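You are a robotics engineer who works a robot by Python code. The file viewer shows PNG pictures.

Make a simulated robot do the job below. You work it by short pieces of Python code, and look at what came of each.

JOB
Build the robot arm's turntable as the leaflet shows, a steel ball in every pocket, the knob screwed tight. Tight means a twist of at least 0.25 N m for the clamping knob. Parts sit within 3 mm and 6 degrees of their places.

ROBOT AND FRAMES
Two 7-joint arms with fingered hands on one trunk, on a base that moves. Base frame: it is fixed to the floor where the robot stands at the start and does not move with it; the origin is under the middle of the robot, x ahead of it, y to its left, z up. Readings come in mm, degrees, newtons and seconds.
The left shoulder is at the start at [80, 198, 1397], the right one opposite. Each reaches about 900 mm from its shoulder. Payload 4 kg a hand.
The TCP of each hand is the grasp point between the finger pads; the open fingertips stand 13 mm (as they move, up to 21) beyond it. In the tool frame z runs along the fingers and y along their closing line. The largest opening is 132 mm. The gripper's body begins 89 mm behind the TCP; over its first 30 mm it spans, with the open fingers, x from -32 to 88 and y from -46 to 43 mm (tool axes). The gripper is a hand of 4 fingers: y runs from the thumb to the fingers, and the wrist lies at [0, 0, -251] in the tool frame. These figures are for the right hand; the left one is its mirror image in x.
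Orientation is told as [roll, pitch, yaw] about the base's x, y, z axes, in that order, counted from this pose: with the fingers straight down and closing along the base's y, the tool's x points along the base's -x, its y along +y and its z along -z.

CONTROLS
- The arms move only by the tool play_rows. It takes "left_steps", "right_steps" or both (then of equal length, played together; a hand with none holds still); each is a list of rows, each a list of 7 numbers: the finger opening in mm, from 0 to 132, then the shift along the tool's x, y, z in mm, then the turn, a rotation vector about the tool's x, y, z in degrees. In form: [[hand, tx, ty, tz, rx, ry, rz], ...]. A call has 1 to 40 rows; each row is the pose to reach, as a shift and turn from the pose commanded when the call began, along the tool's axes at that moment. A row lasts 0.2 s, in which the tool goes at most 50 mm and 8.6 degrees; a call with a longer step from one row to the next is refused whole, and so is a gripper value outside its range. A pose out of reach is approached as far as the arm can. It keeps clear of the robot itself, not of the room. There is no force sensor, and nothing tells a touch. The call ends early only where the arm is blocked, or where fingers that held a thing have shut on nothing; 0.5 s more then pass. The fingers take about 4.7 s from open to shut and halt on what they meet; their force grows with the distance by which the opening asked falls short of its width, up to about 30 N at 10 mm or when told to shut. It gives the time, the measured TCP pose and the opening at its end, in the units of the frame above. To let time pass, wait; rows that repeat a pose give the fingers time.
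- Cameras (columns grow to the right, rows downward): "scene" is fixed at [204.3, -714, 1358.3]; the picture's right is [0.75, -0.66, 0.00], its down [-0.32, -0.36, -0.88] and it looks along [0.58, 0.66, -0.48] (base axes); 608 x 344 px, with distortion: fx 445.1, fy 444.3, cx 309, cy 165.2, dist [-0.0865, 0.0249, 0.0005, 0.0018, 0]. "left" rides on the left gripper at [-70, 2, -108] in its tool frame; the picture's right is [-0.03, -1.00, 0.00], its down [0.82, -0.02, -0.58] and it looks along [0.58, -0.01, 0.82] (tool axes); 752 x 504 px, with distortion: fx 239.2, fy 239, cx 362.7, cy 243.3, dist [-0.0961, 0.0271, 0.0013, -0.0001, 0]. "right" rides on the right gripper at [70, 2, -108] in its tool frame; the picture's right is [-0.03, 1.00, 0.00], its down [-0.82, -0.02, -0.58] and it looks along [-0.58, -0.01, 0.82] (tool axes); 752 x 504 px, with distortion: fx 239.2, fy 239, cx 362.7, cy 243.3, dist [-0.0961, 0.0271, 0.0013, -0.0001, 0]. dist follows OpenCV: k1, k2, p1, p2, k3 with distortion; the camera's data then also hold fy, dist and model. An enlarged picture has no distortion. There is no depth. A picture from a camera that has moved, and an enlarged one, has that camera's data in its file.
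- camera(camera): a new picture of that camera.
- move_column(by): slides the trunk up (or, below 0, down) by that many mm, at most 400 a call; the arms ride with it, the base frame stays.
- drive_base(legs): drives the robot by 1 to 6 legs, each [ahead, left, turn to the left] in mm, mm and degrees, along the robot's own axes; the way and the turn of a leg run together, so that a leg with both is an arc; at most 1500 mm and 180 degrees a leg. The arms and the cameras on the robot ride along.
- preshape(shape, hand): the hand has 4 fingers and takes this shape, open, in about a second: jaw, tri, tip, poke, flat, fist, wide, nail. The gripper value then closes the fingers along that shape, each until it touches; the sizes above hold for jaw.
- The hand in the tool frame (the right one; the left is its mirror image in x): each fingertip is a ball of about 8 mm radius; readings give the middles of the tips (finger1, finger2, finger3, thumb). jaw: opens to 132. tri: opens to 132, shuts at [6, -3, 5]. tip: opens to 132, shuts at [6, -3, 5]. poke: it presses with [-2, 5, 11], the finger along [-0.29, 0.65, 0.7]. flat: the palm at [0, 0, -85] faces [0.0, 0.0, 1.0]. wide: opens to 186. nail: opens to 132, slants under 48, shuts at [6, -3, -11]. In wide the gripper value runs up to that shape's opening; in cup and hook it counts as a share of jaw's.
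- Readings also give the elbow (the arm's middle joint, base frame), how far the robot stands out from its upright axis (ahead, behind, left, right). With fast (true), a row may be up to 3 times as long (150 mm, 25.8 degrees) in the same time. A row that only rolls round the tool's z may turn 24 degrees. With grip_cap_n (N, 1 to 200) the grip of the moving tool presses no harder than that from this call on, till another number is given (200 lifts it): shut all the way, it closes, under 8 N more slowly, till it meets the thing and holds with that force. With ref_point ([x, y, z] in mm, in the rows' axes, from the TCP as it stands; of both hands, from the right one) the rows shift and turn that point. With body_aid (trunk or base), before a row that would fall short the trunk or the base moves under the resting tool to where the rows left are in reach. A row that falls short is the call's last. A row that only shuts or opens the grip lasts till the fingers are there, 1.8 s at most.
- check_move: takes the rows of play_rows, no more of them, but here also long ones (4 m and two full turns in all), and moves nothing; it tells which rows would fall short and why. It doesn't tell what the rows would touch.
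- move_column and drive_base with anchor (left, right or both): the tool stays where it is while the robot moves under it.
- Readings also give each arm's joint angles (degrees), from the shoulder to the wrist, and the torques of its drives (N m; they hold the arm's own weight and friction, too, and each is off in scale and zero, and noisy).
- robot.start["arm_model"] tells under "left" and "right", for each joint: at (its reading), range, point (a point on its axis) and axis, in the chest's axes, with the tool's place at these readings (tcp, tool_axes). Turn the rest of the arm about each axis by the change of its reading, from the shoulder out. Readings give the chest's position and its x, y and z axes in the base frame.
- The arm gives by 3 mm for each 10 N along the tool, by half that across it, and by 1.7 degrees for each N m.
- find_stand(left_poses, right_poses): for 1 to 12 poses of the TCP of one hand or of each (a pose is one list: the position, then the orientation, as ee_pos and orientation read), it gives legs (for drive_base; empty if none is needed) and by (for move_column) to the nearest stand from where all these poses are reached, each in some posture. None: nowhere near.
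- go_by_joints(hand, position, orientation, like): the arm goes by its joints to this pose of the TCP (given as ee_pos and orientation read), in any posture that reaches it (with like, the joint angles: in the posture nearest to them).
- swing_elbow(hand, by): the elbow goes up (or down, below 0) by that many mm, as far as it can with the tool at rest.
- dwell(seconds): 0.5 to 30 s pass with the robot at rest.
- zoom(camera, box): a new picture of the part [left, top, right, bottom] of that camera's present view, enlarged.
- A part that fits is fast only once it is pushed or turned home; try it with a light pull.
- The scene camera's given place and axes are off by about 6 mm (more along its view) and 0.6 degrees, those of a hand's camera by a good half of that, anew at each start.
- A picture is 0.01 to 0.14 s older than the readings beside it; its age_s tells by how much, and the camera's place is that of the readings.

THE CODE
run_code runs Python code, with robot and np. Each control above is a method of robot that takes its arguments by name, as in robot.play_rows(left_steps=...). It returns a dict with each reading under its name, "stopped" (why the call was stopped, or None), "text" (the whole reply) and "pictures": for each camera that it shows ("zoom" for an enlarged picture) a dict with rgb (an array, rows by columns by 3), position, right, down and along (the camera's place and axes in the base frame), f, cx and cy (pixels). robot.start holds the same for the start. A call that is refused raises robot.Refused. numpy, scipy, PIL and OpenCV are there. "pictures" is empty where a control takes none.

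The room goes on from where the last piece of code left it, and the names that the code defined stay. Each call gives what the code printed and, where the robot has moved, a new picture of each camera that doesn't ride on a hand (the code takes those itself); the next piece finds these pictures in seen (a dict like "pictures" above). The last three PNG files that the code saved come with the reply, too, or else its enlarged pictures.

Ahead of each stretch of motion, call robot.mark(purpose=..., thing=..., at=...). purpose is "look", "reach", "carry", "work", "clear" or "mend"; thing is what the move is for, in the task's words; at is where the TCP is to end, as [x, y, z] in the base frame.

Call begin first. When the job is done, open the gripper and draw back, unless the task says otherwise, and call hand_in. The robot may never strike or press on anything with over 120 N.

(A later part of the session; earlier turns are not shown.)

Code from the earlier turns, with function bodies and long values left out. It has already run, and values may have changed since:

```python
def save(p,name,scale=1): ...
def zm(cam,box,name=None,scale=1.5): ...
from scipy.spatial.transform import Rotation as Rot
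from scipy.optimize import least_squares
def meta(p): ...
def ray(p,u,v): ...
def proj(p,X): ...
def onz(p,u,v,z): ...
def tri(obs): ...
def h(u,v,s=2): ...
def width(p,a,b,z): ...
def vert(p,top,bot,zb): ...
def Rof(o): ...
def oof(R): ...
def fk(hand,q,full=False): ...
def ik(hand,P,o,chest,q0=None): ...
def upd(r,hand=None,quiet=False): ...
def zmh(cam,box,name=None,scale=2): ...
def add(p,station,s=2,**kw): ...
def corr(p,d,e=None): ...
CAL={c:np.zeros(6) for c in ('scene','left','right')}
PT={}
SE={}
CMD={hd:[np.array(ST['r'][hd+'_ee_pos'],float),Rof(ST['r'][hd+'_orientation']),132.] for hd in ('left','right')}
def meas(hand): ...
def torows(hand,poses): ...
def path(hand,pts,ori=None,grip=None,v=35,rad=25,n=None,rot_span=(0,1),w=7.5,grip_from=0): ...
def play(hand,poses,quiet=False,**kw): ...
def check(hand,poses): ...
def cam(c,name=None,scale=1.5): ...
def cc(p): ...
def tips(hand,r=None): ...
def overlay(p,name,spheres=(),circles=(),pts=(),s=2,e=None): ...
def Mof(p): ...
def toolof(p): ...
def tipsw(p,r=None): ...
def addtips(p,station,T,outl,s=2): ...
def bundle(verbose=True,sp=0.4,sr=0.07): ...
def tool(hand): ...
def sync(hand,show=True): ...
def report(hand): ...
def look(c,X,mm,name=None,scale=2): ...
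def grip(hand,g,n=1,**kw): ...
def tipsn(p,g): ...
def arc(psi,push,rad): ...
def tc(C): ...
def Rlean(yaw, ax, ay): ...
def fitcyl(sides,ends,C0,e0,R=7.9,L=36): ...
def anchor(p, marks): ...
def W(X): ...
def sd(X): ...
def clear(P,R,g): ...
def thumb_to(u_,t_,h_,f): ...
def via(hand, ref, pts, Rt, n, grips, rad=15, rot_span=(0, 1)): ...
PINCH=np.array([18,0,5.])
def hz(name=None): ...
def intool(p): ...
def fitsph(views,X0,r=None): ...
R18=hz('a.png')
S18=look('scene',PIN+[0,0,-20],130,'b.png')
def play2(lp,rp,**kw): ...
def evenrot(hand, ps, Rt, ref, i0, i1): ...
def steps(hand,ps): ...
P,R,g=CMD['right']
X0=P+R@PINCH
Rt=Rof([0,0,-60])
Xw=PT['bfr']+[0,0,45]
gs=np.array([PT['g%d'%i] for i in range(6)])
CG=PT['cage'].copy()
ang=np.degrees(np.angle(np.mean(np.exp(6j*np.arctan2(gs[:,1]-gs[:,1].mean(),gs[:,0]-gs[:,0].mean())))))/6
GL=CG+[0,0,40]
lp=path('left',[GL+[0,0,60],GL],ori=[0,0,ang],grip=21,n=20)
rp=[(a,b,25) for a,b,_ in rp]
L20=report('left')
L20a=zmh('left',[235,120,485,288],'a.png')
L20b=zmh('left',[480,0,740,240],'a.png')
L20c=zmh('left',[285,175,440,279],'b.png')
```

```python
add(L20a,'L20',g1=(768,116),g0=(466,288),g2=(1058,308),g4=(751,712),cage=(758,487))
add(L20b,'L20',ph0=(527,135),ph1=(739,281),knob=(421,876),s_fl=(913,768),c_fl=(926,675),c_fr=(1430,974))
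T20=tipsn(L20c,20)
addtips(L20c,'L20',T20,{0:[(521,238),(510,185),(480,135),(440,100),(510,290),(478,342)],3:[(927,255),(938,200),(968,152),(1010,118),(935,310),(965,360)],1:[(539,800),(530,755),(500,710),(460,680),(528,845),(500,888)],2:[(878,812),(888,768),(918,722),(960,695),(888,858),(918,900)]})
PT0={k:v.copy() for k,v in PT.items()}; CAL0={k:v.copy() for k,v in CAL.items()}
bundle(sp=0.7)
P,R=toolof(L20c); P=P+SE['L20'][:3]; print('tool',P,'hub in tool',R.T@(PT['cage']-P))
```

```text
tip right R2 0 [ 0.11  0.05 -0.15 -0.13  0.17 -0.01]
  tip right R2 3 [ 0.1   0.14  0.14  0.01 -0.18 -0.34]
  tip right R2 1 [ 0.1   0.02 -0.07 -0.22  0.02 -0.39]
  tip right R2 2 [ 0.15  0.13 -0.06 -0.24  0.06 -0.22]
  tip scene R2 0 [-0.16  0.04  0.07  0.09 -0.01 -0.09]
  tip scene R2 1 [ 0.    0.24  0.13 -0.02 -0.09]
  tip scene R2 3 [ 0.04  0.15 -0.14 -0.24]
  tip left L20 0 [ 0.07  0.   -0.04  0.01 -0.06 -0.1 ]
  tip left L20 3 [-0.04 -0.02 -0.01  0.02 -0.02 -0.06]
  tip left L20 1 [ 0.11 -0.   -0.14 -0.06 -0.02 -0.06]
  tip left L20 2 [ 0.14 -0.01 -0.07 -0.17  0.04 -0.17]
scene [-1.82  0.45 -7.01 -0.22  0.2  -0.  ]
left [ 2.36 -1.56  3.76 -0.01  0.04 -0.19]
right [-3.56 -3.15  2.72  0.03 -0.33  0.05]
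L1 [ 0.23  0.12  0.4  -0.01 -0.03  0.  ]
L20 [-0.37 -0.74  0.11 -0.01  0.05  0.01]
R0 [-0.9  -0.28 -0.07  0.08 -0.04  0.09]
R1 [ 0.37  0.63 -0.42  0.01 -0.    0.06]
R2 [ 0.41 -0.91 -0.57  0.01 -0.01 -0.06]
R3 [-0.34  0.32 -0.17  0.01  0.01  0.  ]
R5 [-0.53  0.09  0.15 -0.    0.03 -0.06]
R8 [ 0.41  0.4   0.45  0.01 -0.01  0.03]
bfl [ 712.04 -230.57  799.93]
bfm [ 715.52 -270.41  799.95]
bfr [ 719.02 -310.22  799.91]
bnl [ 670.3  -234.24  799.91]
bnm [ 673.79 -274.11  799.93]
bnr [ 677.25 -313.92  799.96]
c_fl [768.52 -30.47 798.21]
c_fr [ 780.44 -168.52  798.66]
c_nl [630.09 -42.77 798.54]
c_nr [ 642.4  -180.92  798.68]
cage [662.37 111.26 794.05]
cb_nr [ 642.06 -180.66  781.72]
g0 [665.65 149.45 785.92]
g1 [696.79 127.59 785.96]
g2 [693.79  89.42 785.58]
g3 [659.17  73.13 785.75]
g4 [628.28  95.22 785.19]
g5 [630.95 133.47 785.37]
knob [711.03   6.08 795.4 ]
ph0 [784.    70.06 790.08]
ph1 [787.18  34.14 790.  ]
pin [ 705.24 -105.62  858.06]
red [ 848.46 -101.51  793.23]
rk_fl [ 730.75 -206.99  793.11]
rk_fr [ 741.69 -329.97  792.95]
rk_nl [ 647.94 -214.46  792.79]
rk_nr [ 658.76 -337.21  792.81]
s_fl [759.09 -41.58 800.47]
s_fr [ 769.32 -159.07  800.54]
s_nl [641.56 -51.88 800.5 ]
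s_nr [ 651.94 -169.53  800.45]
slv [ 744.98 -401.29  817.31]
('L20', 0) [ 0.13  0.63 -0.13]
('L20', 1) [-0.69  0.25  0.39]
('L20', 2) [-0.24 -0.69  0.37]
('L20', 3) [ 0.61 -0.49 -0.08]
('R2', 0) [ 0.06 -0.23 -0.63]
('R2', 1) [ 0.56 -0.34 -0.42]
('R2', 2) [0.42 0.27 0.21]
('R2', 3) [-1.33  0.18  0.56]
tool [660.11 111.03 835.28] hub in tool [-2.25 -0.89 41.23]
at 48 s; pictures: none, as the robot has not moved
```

```python
ZT=PT['cb_nr'][2]; PIN=PT['pin'].copy(); CG=PT['cage'].copy(); ZR=PIN[2]-44.8
P,R,g=CMD['left']; G=P+R@np.array([-2.2,-0.85,0])-[0,0,36.6]
robot.mark(purpose='reach',thing='ball cage',at=list(G))
play('left',path('left',[G+[0,0,15],G],n=5)); report('left')
BOXL=[270,160,455,284]
L21=zmh('left',BOXL,'a.png'); L21b=zmh('left',[220,120,500,308],'b.png')
def circ_tool(p,pts,r=None,z=None,x0=(0,0,5)):
    # a level circle in the tool frame from points of its outline
    q=intool(p)
    def f(x):
        zz=x[2] if z is None else z; rr=x[2] if r is None else r
        return [np.linalg.norm((onz(q,*h(*uv),zz))[:2]-x[:2])-rr for uv in pts]
    s_=least_squares(f,[x0[0],x0[1],x0[2] if z is None else 9]); return s_.x,np.abs(s_.fun).max()
print((proj(intool(L21),[[0,0,5]])+.5)*2-.5)
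```

```text
stopped None clock 49.3
left [664.0, 110.7, 798.7] [0.2, 0.2, 25.3] grip 20.7 jaw 
 tips [[-17.9, 17.8, 5.9], [17.9, 17.3, 4.4], [17.7, -17.8, 4.9], [-18.1, -18.2, 5.1]] 
 q [-15.4, -21.4, 37.0, 73.8, 145.0, 108.8, -84.1] 
 tau [0.49, 5.17, 5.12, 8.08, -0.03, -0.15, 0.12]
 cmd [664.59 110.97 798.2 ] [ 0.    0.   25.23] err [-0.59 -0.27  0.5 ]
left tool [662.37 110.2  799.5 ] [ 0.15  0.17 25.3 ] vs cmd [-2.23 -0.77  1.29] [0.07 0.21 0.07]
[720.99 581.7 ]
at 49 s; pictures: scene, a.png, b.png
```

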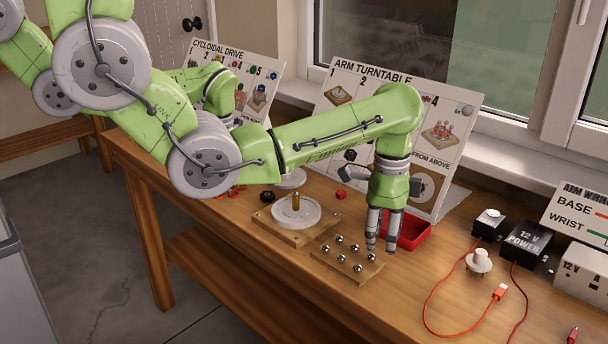

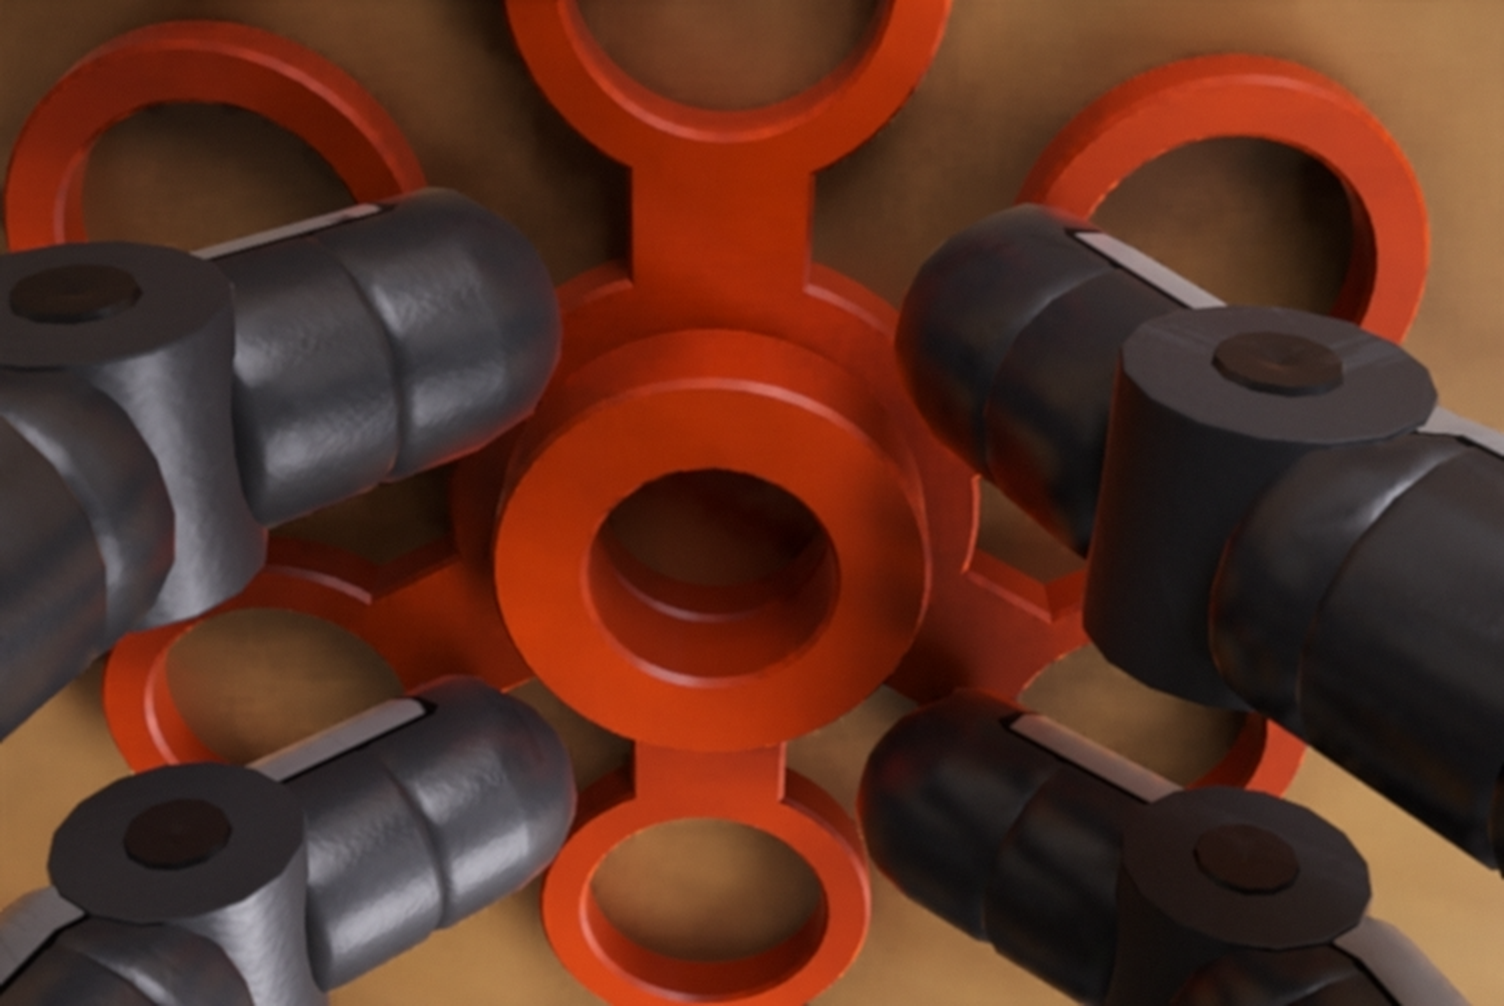

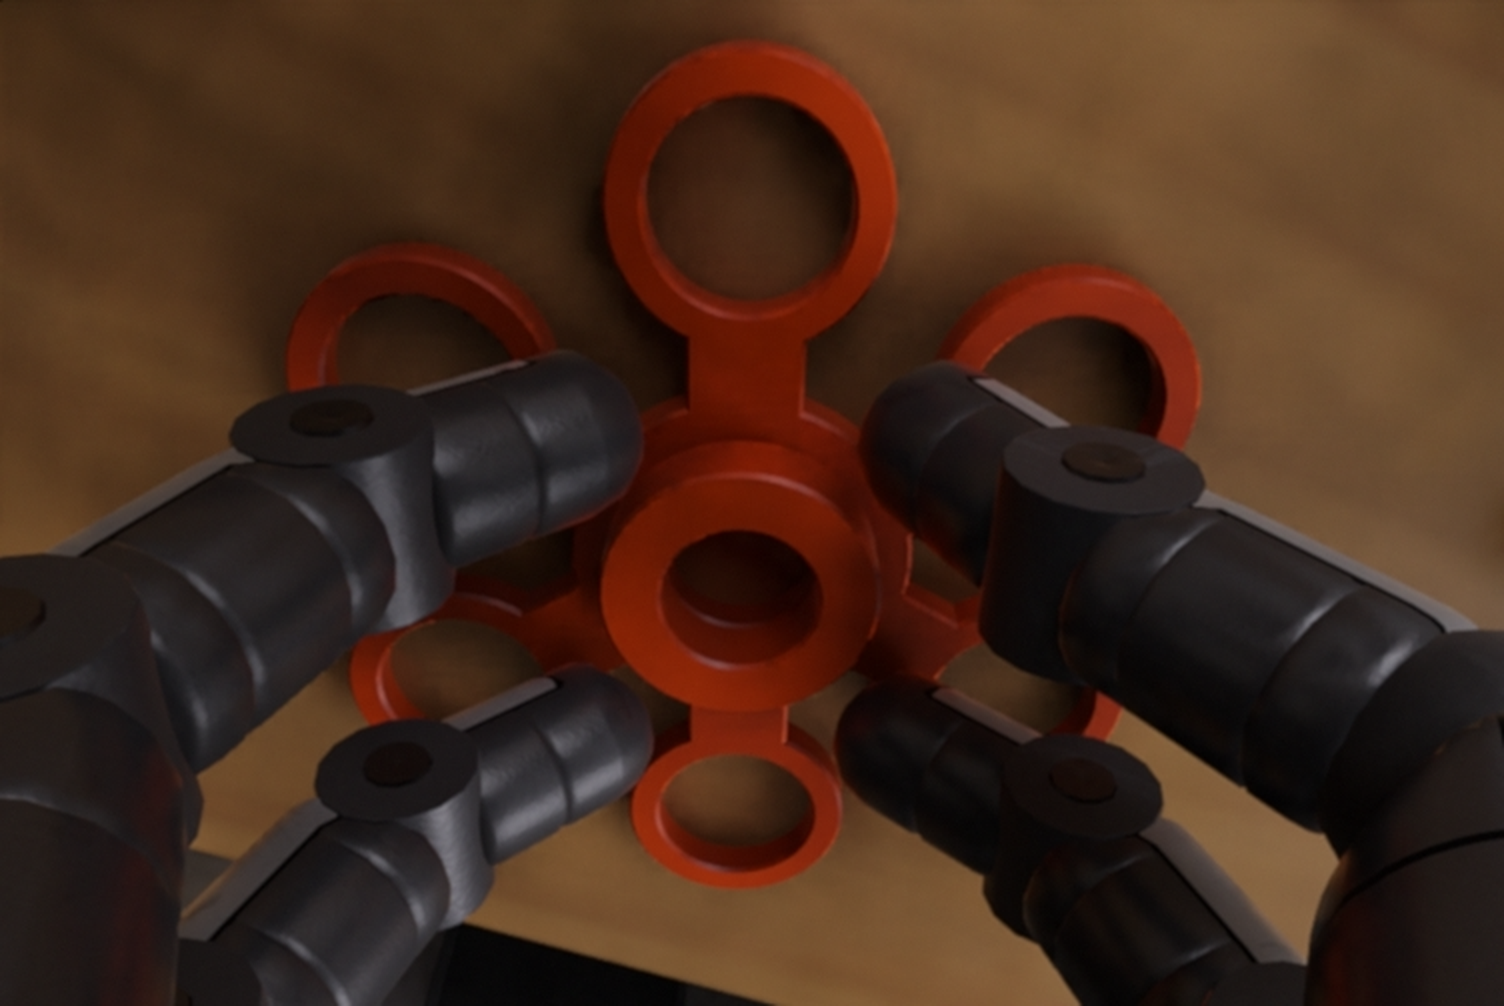

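```python
def fitcage(p,rings,hole,outer,show=True):
    # pose of the cage in the tool frame; rings: {index: outline points of the pocket's top edge}, index 0 = nearest the camera, 1 = next at picture left
    q=intool(p)
    def f(x):
        Rr=Rot.from_rotvec(np.radians(x[3:6])).as_matrix(); C=x[:3]; n=Rr[:,2]; r=[]
        def dist(Cc,rad,pts):
            for uv in pts:
                o,d=ray(q,*h(*uv)); Y=o+d*((Cc-o)@n)/(d@n); r.append(np.linalg.norm(Y-Cc)-rad)
        for k,pts in rings.items():
            a=np.radians(60*k); dist(C+Rr@np.array([-RP_*np.cos(a),RP_*np.sin(a),8.3]),x[6],pts)
        dist(C,x[7],hole); dist(C,x[8],outer)
        return np.r_[r,x[3:5]*0.15]
    s_=least_squares(f,[0,0,5,0,0,0,10,8.7,15]); print('cage in tool',s_.x,np.abs(s_.fun).max()); return s_.x
gs=np.array([PT['g%d'%i] for i in range(6)]); RP_=np.linalg.norm((gs-gs.mean(0))[:,:2],axis=1).mean(); print(RP_)
fitcage(L21b,{0:[(752,96),(638,205),(863,207),(748,316)],1:[(400,293),(322,365),(480,325)],5:[(1075,317),(1167,390),(995,350)],3:[(738,755),(657,810),(817,812),(735,866)],2:[(383,680),(460,621)]},[(740,530),(656,598),(824,600),(740,668)],[(601,600),(738,712),(877,600),(742,474)])
```

```text
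38.18398459894565
cage in tool [ 0.19  0.65  5.43  0.34 -0.83 -0.02 10.15  8.85 14.86] 0.5274026672714971
at 49 s; pictures: none, as the robot has not moved
```

```python
P,R,g=CMD['left']; G=P+R@np.array([0.1,0.6,1.3])
play('left',[(G,R,g),(G,R,5)],grip_cap_n=2.5)
L22=zmh('left',[220,120,500,308],'a.png')
robot.mark(purpose='carry',thing='ball cage',at=list(PIN+[0,0,-28]))
play('left',[(G+[0,0,1.5],R,5),(G+[0,0,5],R,5)])
L23=zmh('left',[220,120,500,308],'b.png'); S23=look('scene',CG+[0,0,20],190,'c.png')
```

```text
stopped None clock 50.6
left [664.0, 112.1, 798.8] [0.2, 0.1, 25.3] grip 8.6 jaw 
 tips [[-18.4, 12.2, 5.1], [18.2, 12.1, 5.2], [17.8, -12.1, 5.0], [-17.8, -10.8, 5.3]] 
 q [-15.3, -21.5, 36.9, 73.9, 145.1, 108.6, -84.1] 
 tau [0.38, 4.75, 4.87, 6.66, 0.12, 0.11, 0.06]
 cmd [664.25 111.47 796.9 ] [ 0.    0.   25.23] err [-0.25  0.63  1.9 ]
stopped None clock 51.5
left [663.0, 110.4, 803.6] [0.2, 0.2, 25.3] grip 8.3 jaw 
 tips [[-18.1, 9.9, 5.0], [18.2, 12.1, 5.2], [17.8, -12.1, 5.0], [-19.5, -9.7, 5.2]] 
 q [-15.4, -21.9, 37.6, 74.3, 144.6, 109.5, -84.6] 
 tau [0.42, 5.54, 5.99, 8.5, -0.13, 0.08, 0.12]
 cmd [664.25 111.47 801.9 ] [ 0.    0.   25.23] err [-1.25 -1.07  1.7 ]
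at 51 s; pictures: scene, a.png, b.png, c.png
```

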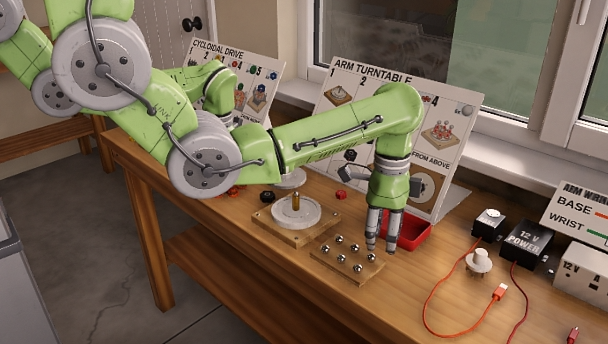

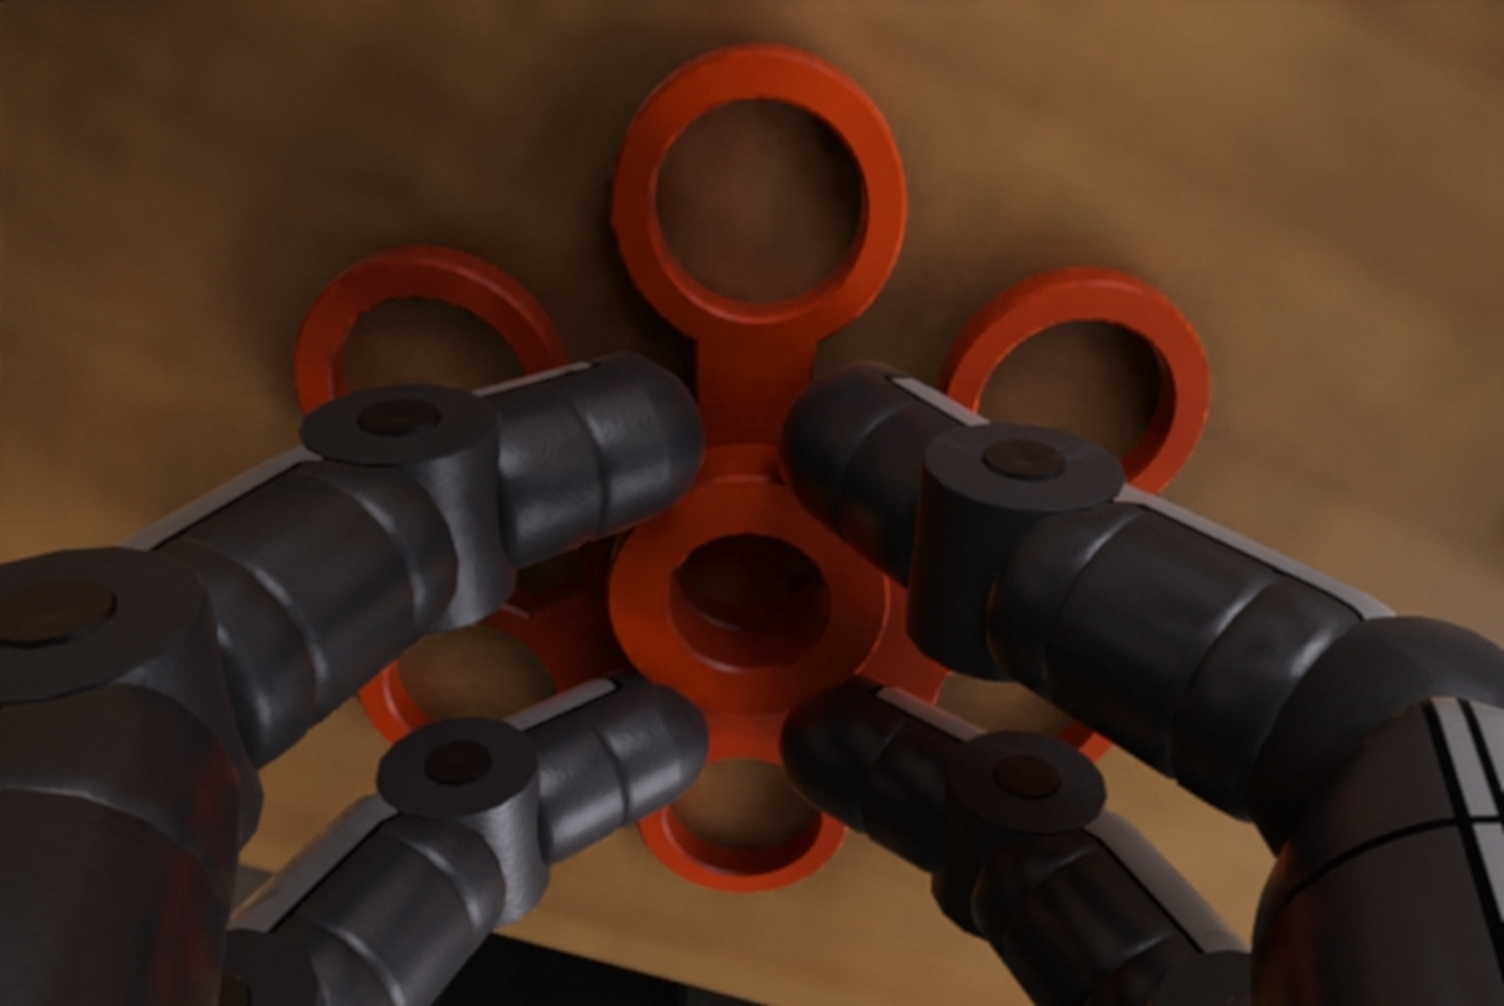

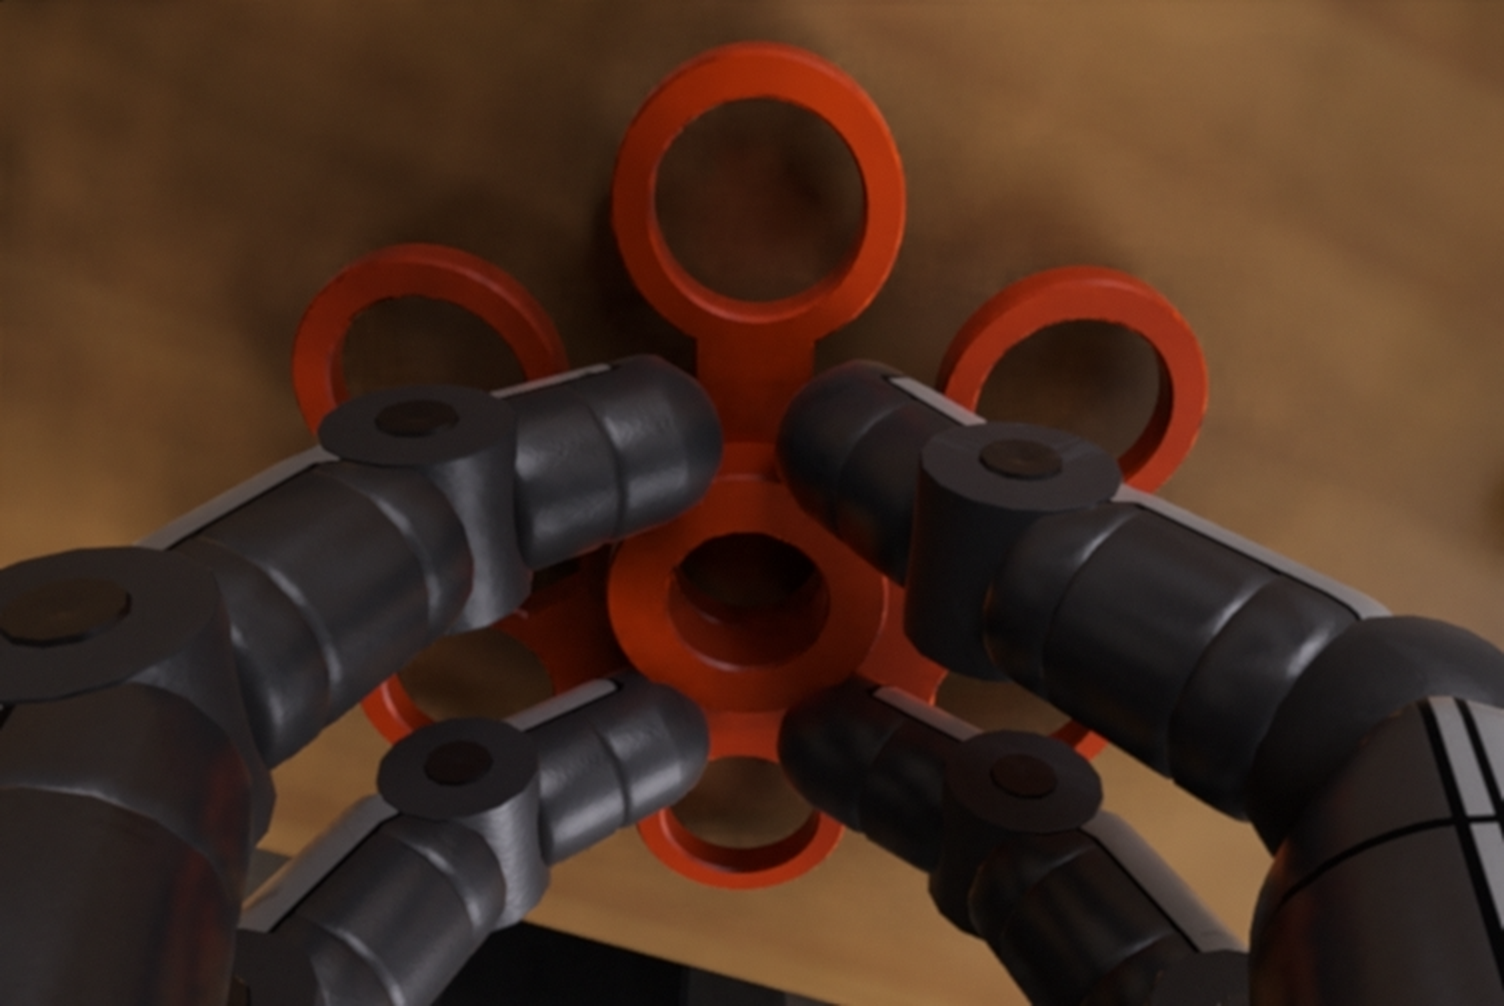

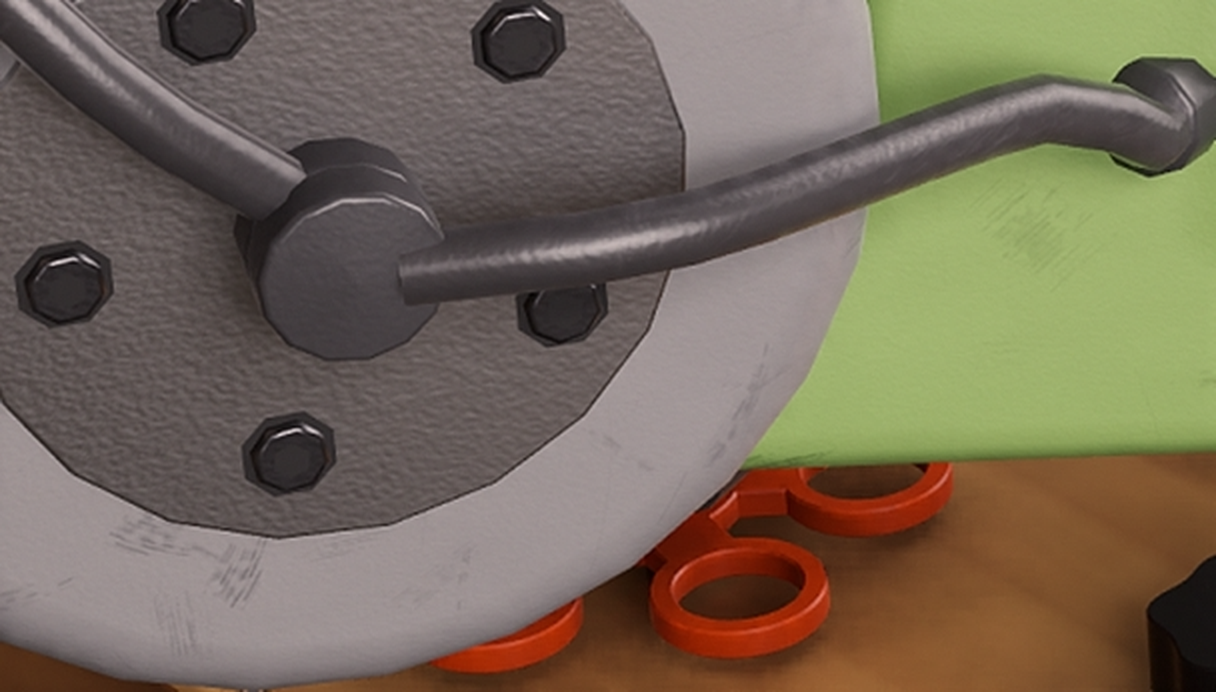

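```python
P,R,g=CMD['left']; d=PIN-CG; G=P+[d[0],d[1],0]; G[2]=P[2]+(PIN[2]+3-(ZT+3.6))
ps=path('left',[P+[0,0,75],G+[-16,80,14],G+[0,0,14],G],ori=[0,0,35.1],n=13,rad=35)
for p_ in ps: b=CG+[0,0,-8.7]+p_[0]-P; print(b.round(1),round(np.linalg.norm((b-PIN)[:2]),1))
check('left',ps); play('left',ps,grip_cap_n=1.8); report('left')
L24=zmh('left',[220,120,500,308],'a.png'); S24=look('scene',PIN+[0,0,0],150,'b.png')
```

```text
[662.4 111.3 790.3] 221.1
[662.4 111.3 804.1] 221.1
[662.4 111.3 825.1] 221.1
[663.7 104.4 850.4] 214.1
[668.8  78.3 863.9] 187.5
[675.2  46.  867.4] 154.6
[681.7  12.9 870.9] 120.9
[688.  -19.4 873.8] 87.9
[694.  -49.5 875. ] 57.2
[699.2 -75.6 875.1] 30.6
[703.4 -96.2 873.5] 9.6
[ 705.2 -105.6  866. ] 0.0
[ 705.2 -105.6  861.1] 0.0
every row is in reach
left fingertips at the last pose, as now bent (base frame): [[716.0, -87.0, 875.0], [685.0, -106.0, 874.0], [699.0, -126.0, 874.0], [728.0, -103.0, 874.0]]
stopped None clock 54.3
left [707.3, -105.7, 877.3] [0.1, -0.2, 34.9] grip 9.5 jaw 
 tips [[-17.4, 11.4, 3.4], [18.2, 12.1, 5.2], [17.8, -12.1, 5.0], [-19.1, -10.7, 3.7]] 
 q [-40.6, 7.2, 33.0, 57.2, 138.6, 120.3, -55.6] 
 tau [0.29, 12.63, 7.27, 8.83, -0.03, -0.06, 0.09]
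 cmd [ 707.11 -105.41  877.64] [ 0.   0.  35.1] err [ 0.19 -0.29 -0.34]
left tool [ 705.92 -105.65  879.49] [ 0.14 -0.25 34.85] vs cmd [-1.19 -0.24  1.85] [ 0.26 -0.12 -0.25]
at 54 s; pictures: scene, a.png, b.png
```

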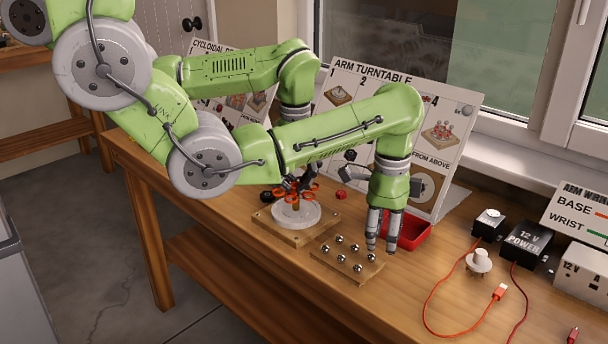

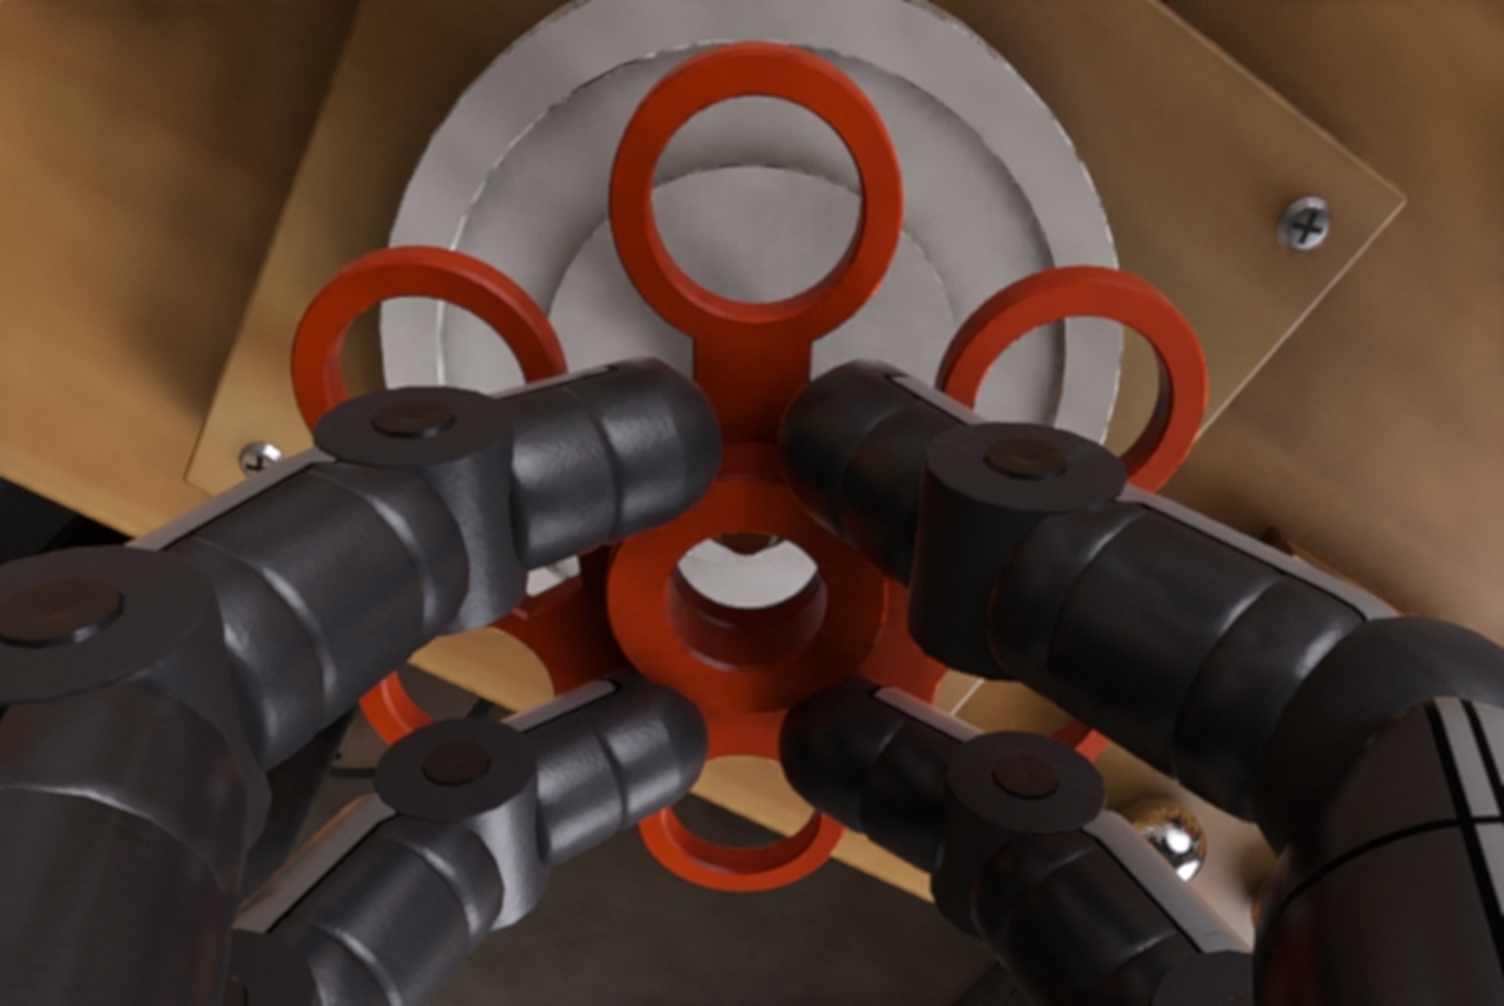

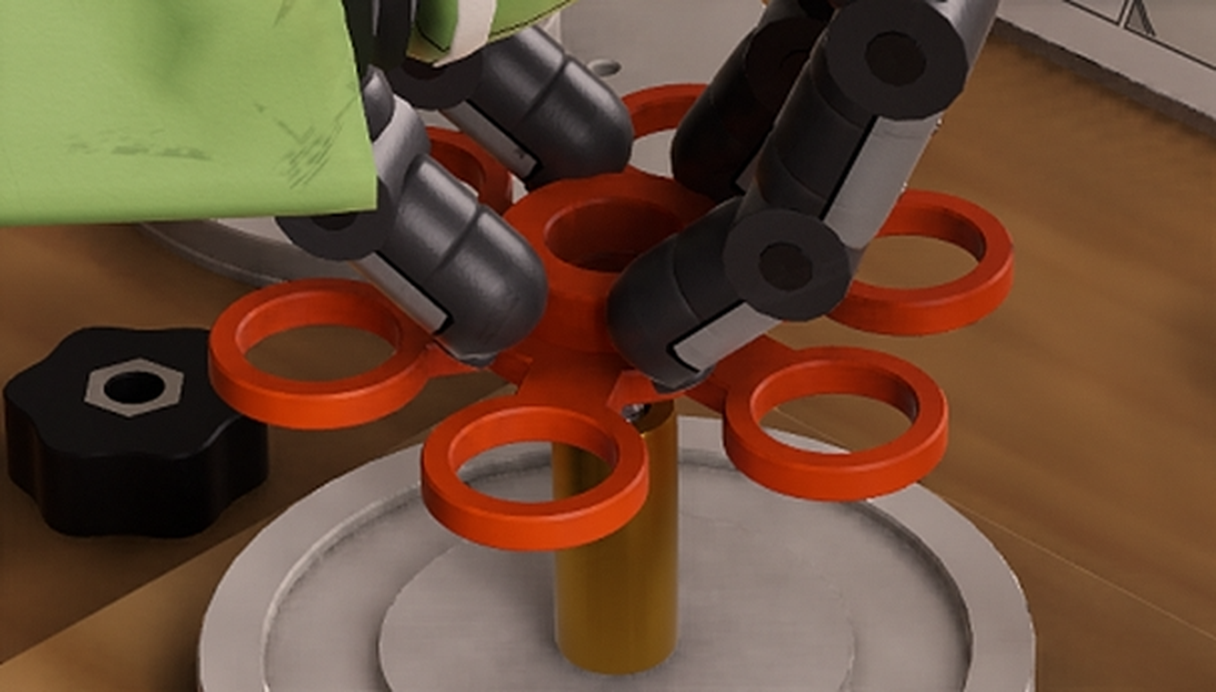

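```python
qa,dx=anchor(L24,[('s_fr',(1309,227)),('c_fr',(1407,200)),('s_nl',(258,465)),('c_nl',(185,480))])
qs=cc(S24)
X3,er=tri([(qa,*h(741,814)),(qs,*h(535,457))]); print('ring3',X3,er)
z=X3[2]; r3=onz(qs,*h(535,457),z); r4=onz(qs,*h(836,410),z); r2=onz(qs,*h(319,339),z); print(r2,r3,r4,'centre',r2+r4-r3)
print('hub by left',onz(qa,*h(747,602),z+8.3),'ring0',onz(qa,*h(756,213),z), (onz(qa,*h(756,213),z)+X3)/2)
print('pin',PIN,'sleeve by scene',onz(qs,*h(617,637),ZR),onz(cc(S18),*h(615,255),ZR+35.6))
qb,_=anchor(R18,[('pin',(746,643))]); print('sleeve by right',onz(qb,*h(740,533),ZR+35.6))
overlay(S24,'a.png',circles=[([PIN[0],PIN[1],z+8.3],8.8),([PIN[0],PIN[1],z+8.3],14.9),([PIN[0],PIN[1],ZR],7.8)]+[([PIN[0]+RP_*np.cos(a),PIN[1]+RP_*np.sin(a),z],10.15) for a in np.radians(35+60*np.arange(6))])
```

```text
anchor shift [-0.31 -0.25 -1.36]
ring3 [ 674.93 -127.25  864.84] [0.12, 0.12]
[671.88 -89.13 864.84] [ 674.99 -127.36  864.84] [ 709.18 -143.62  864.84] centre [ 706.08 -105.39  864.84]
hub by left [ 705.77 -105.87  873.14] ring0 [736.79 -84.24 864.84] [ 705.86 -105.75  864.84]
pin [ 705.24 -105.62  858.06] sleeve by scene [ 705.56 -105.46  813.26] [ 705.72 -105.35  848.86]
anchor shift [ 0.96 -0.26  0.13]
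sleeve by right [ 705.25 -105.65  848.86]
at 54 s; pictures: a.png
```

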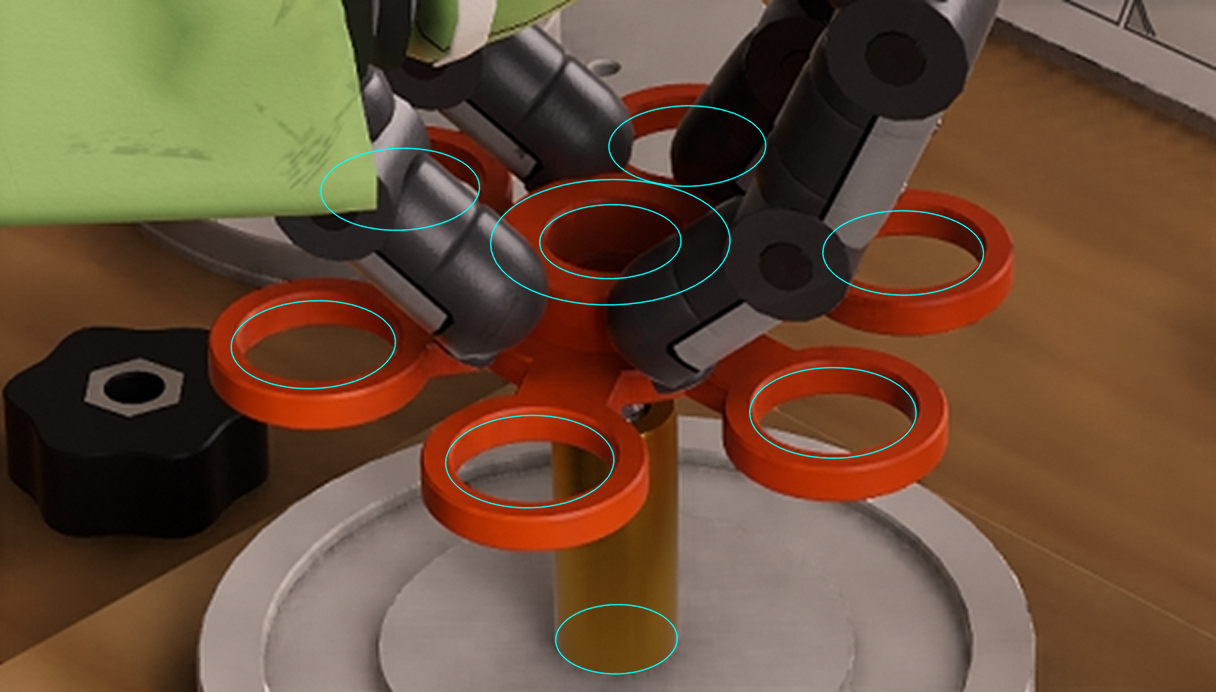

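```python
P,R,g=CMD['left']
play('left',[(P+[-0.55,0.05,-z_],R,g) for z_ in (2.5,7,10.5,13.5,16.5)]); report('left')
L25=zmh('left',[220,120,500,308],'a.png'); S25=look('scene',PIN+[0,0,-15],150,'b.png')
```

```text
stopped None clock 55.6
left [707.6, -104.7, 861.9] [0.1, -0.2, 34.7] grip 9.5 jaw 
 tips [[-17.4, 11.4, 3.4], [18.2, 12.1, 5.2], [17.8, -12.1, 5.0], [-19.1, -10.7, 3.7]] 
 q [-40.6, 8.3, 30.3, 56.3, 140.9, 116.3, -53.3] 
 tau [0.7, 12.75, 7.47, 8.71, -0.01, -0.09, 0.09]
 cmd [ 706.56 -105.36  861.14] [ 0.   0.  35.1] err [1.04 0.66 0.76]
left tool [ 705.07 -106.38  860.9 ] [-0.02 -0.24 34.82] vs cmd [-1.49 -1.02 -0.24] [ 0.13 -0.21 -0.28]
at 56 s; pictures: scene, a.png, b.png
```

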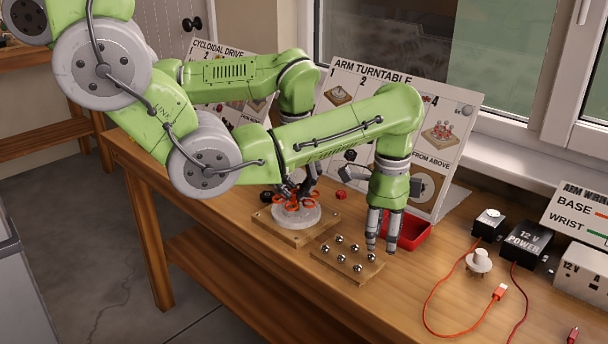

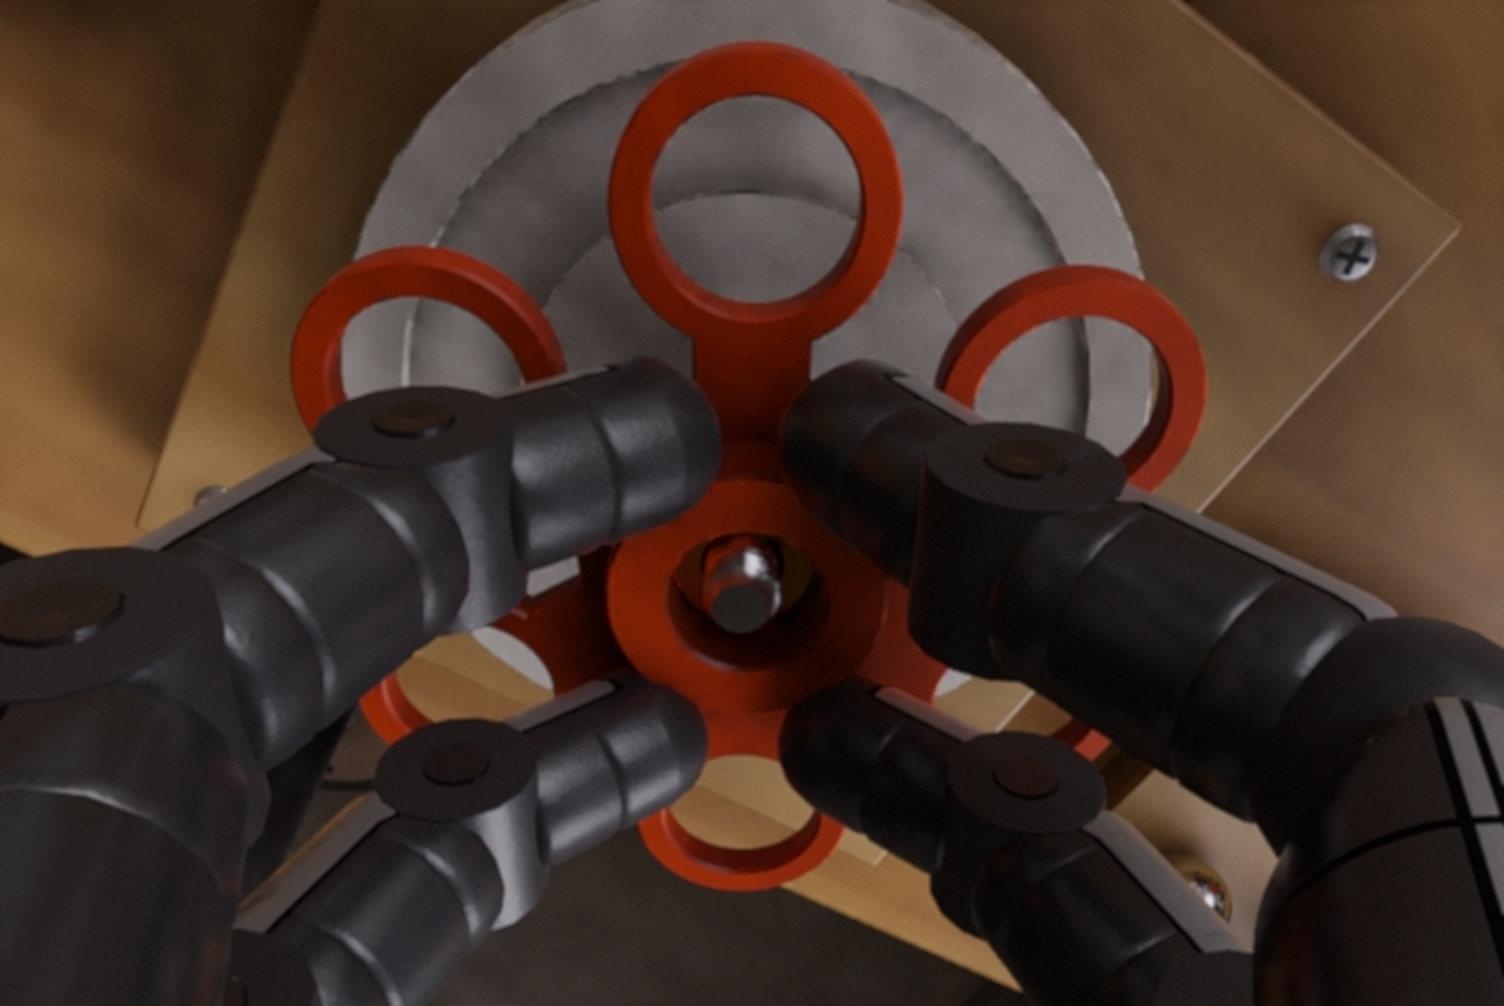

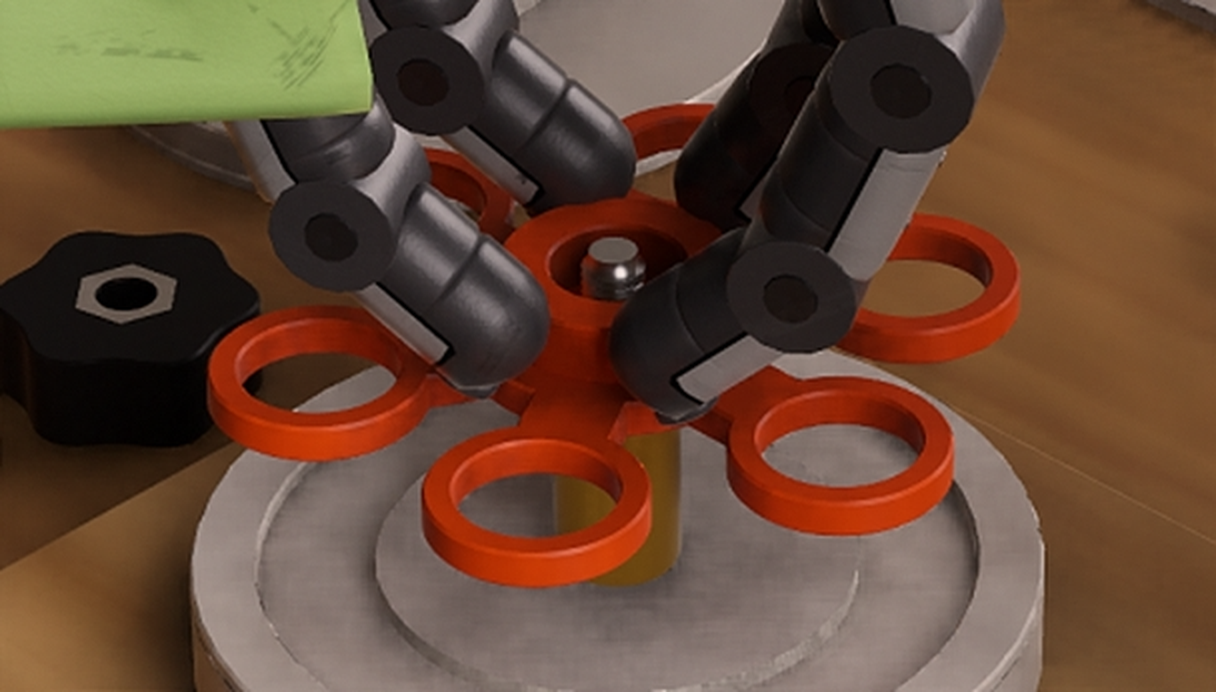

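```python
P,R,g=CMD['left']
ps=path('left',[P+[-0.2,0.3,-30.6]],n=5); ps+=[(ps[-1][0]+[0,0,0.8],R,24)]
play('left',ps); report('left')
L26=zmh('left',[220,120,500,308],'a.png'); S26=look('scene',PIN+[0,0,-30],150,'b.png')
R26=zmh('right',[235,100,495,274],'c.png')
```

```text
stopped None clock 57.5
left [706.2, -106.5, 831.8] [0.0, -0.2, 34.7] grip 22.4 jaw 
 tips [[-17.5, 20.8, 5.4], [17.8, 20.5, 5.4], [18.3, -19.2, 5.8], [-18.6, -20.1, 5.3]] 
 q [-40.6, 10.4, 25.7, 54.1, 144.5, 109.5, -49.7] 
 tau [0.89, 12.93, 7.13, 8.14, -0.09, -0.04, 0.06]
 cmd [ 706.36 -105.06  831.34] [ 0.   0.  35.1] err [-0.16 -1.44  0.46]
left tool [ 705.14 -106.42  832.6 ] [ 0.   -0.25 34.79] vs cmd [-1.22 -1.36  1.25] [ 0.14 -0.2  -0.31]
at 58 s; pictures: scene, a.png, b.png, c.png
```

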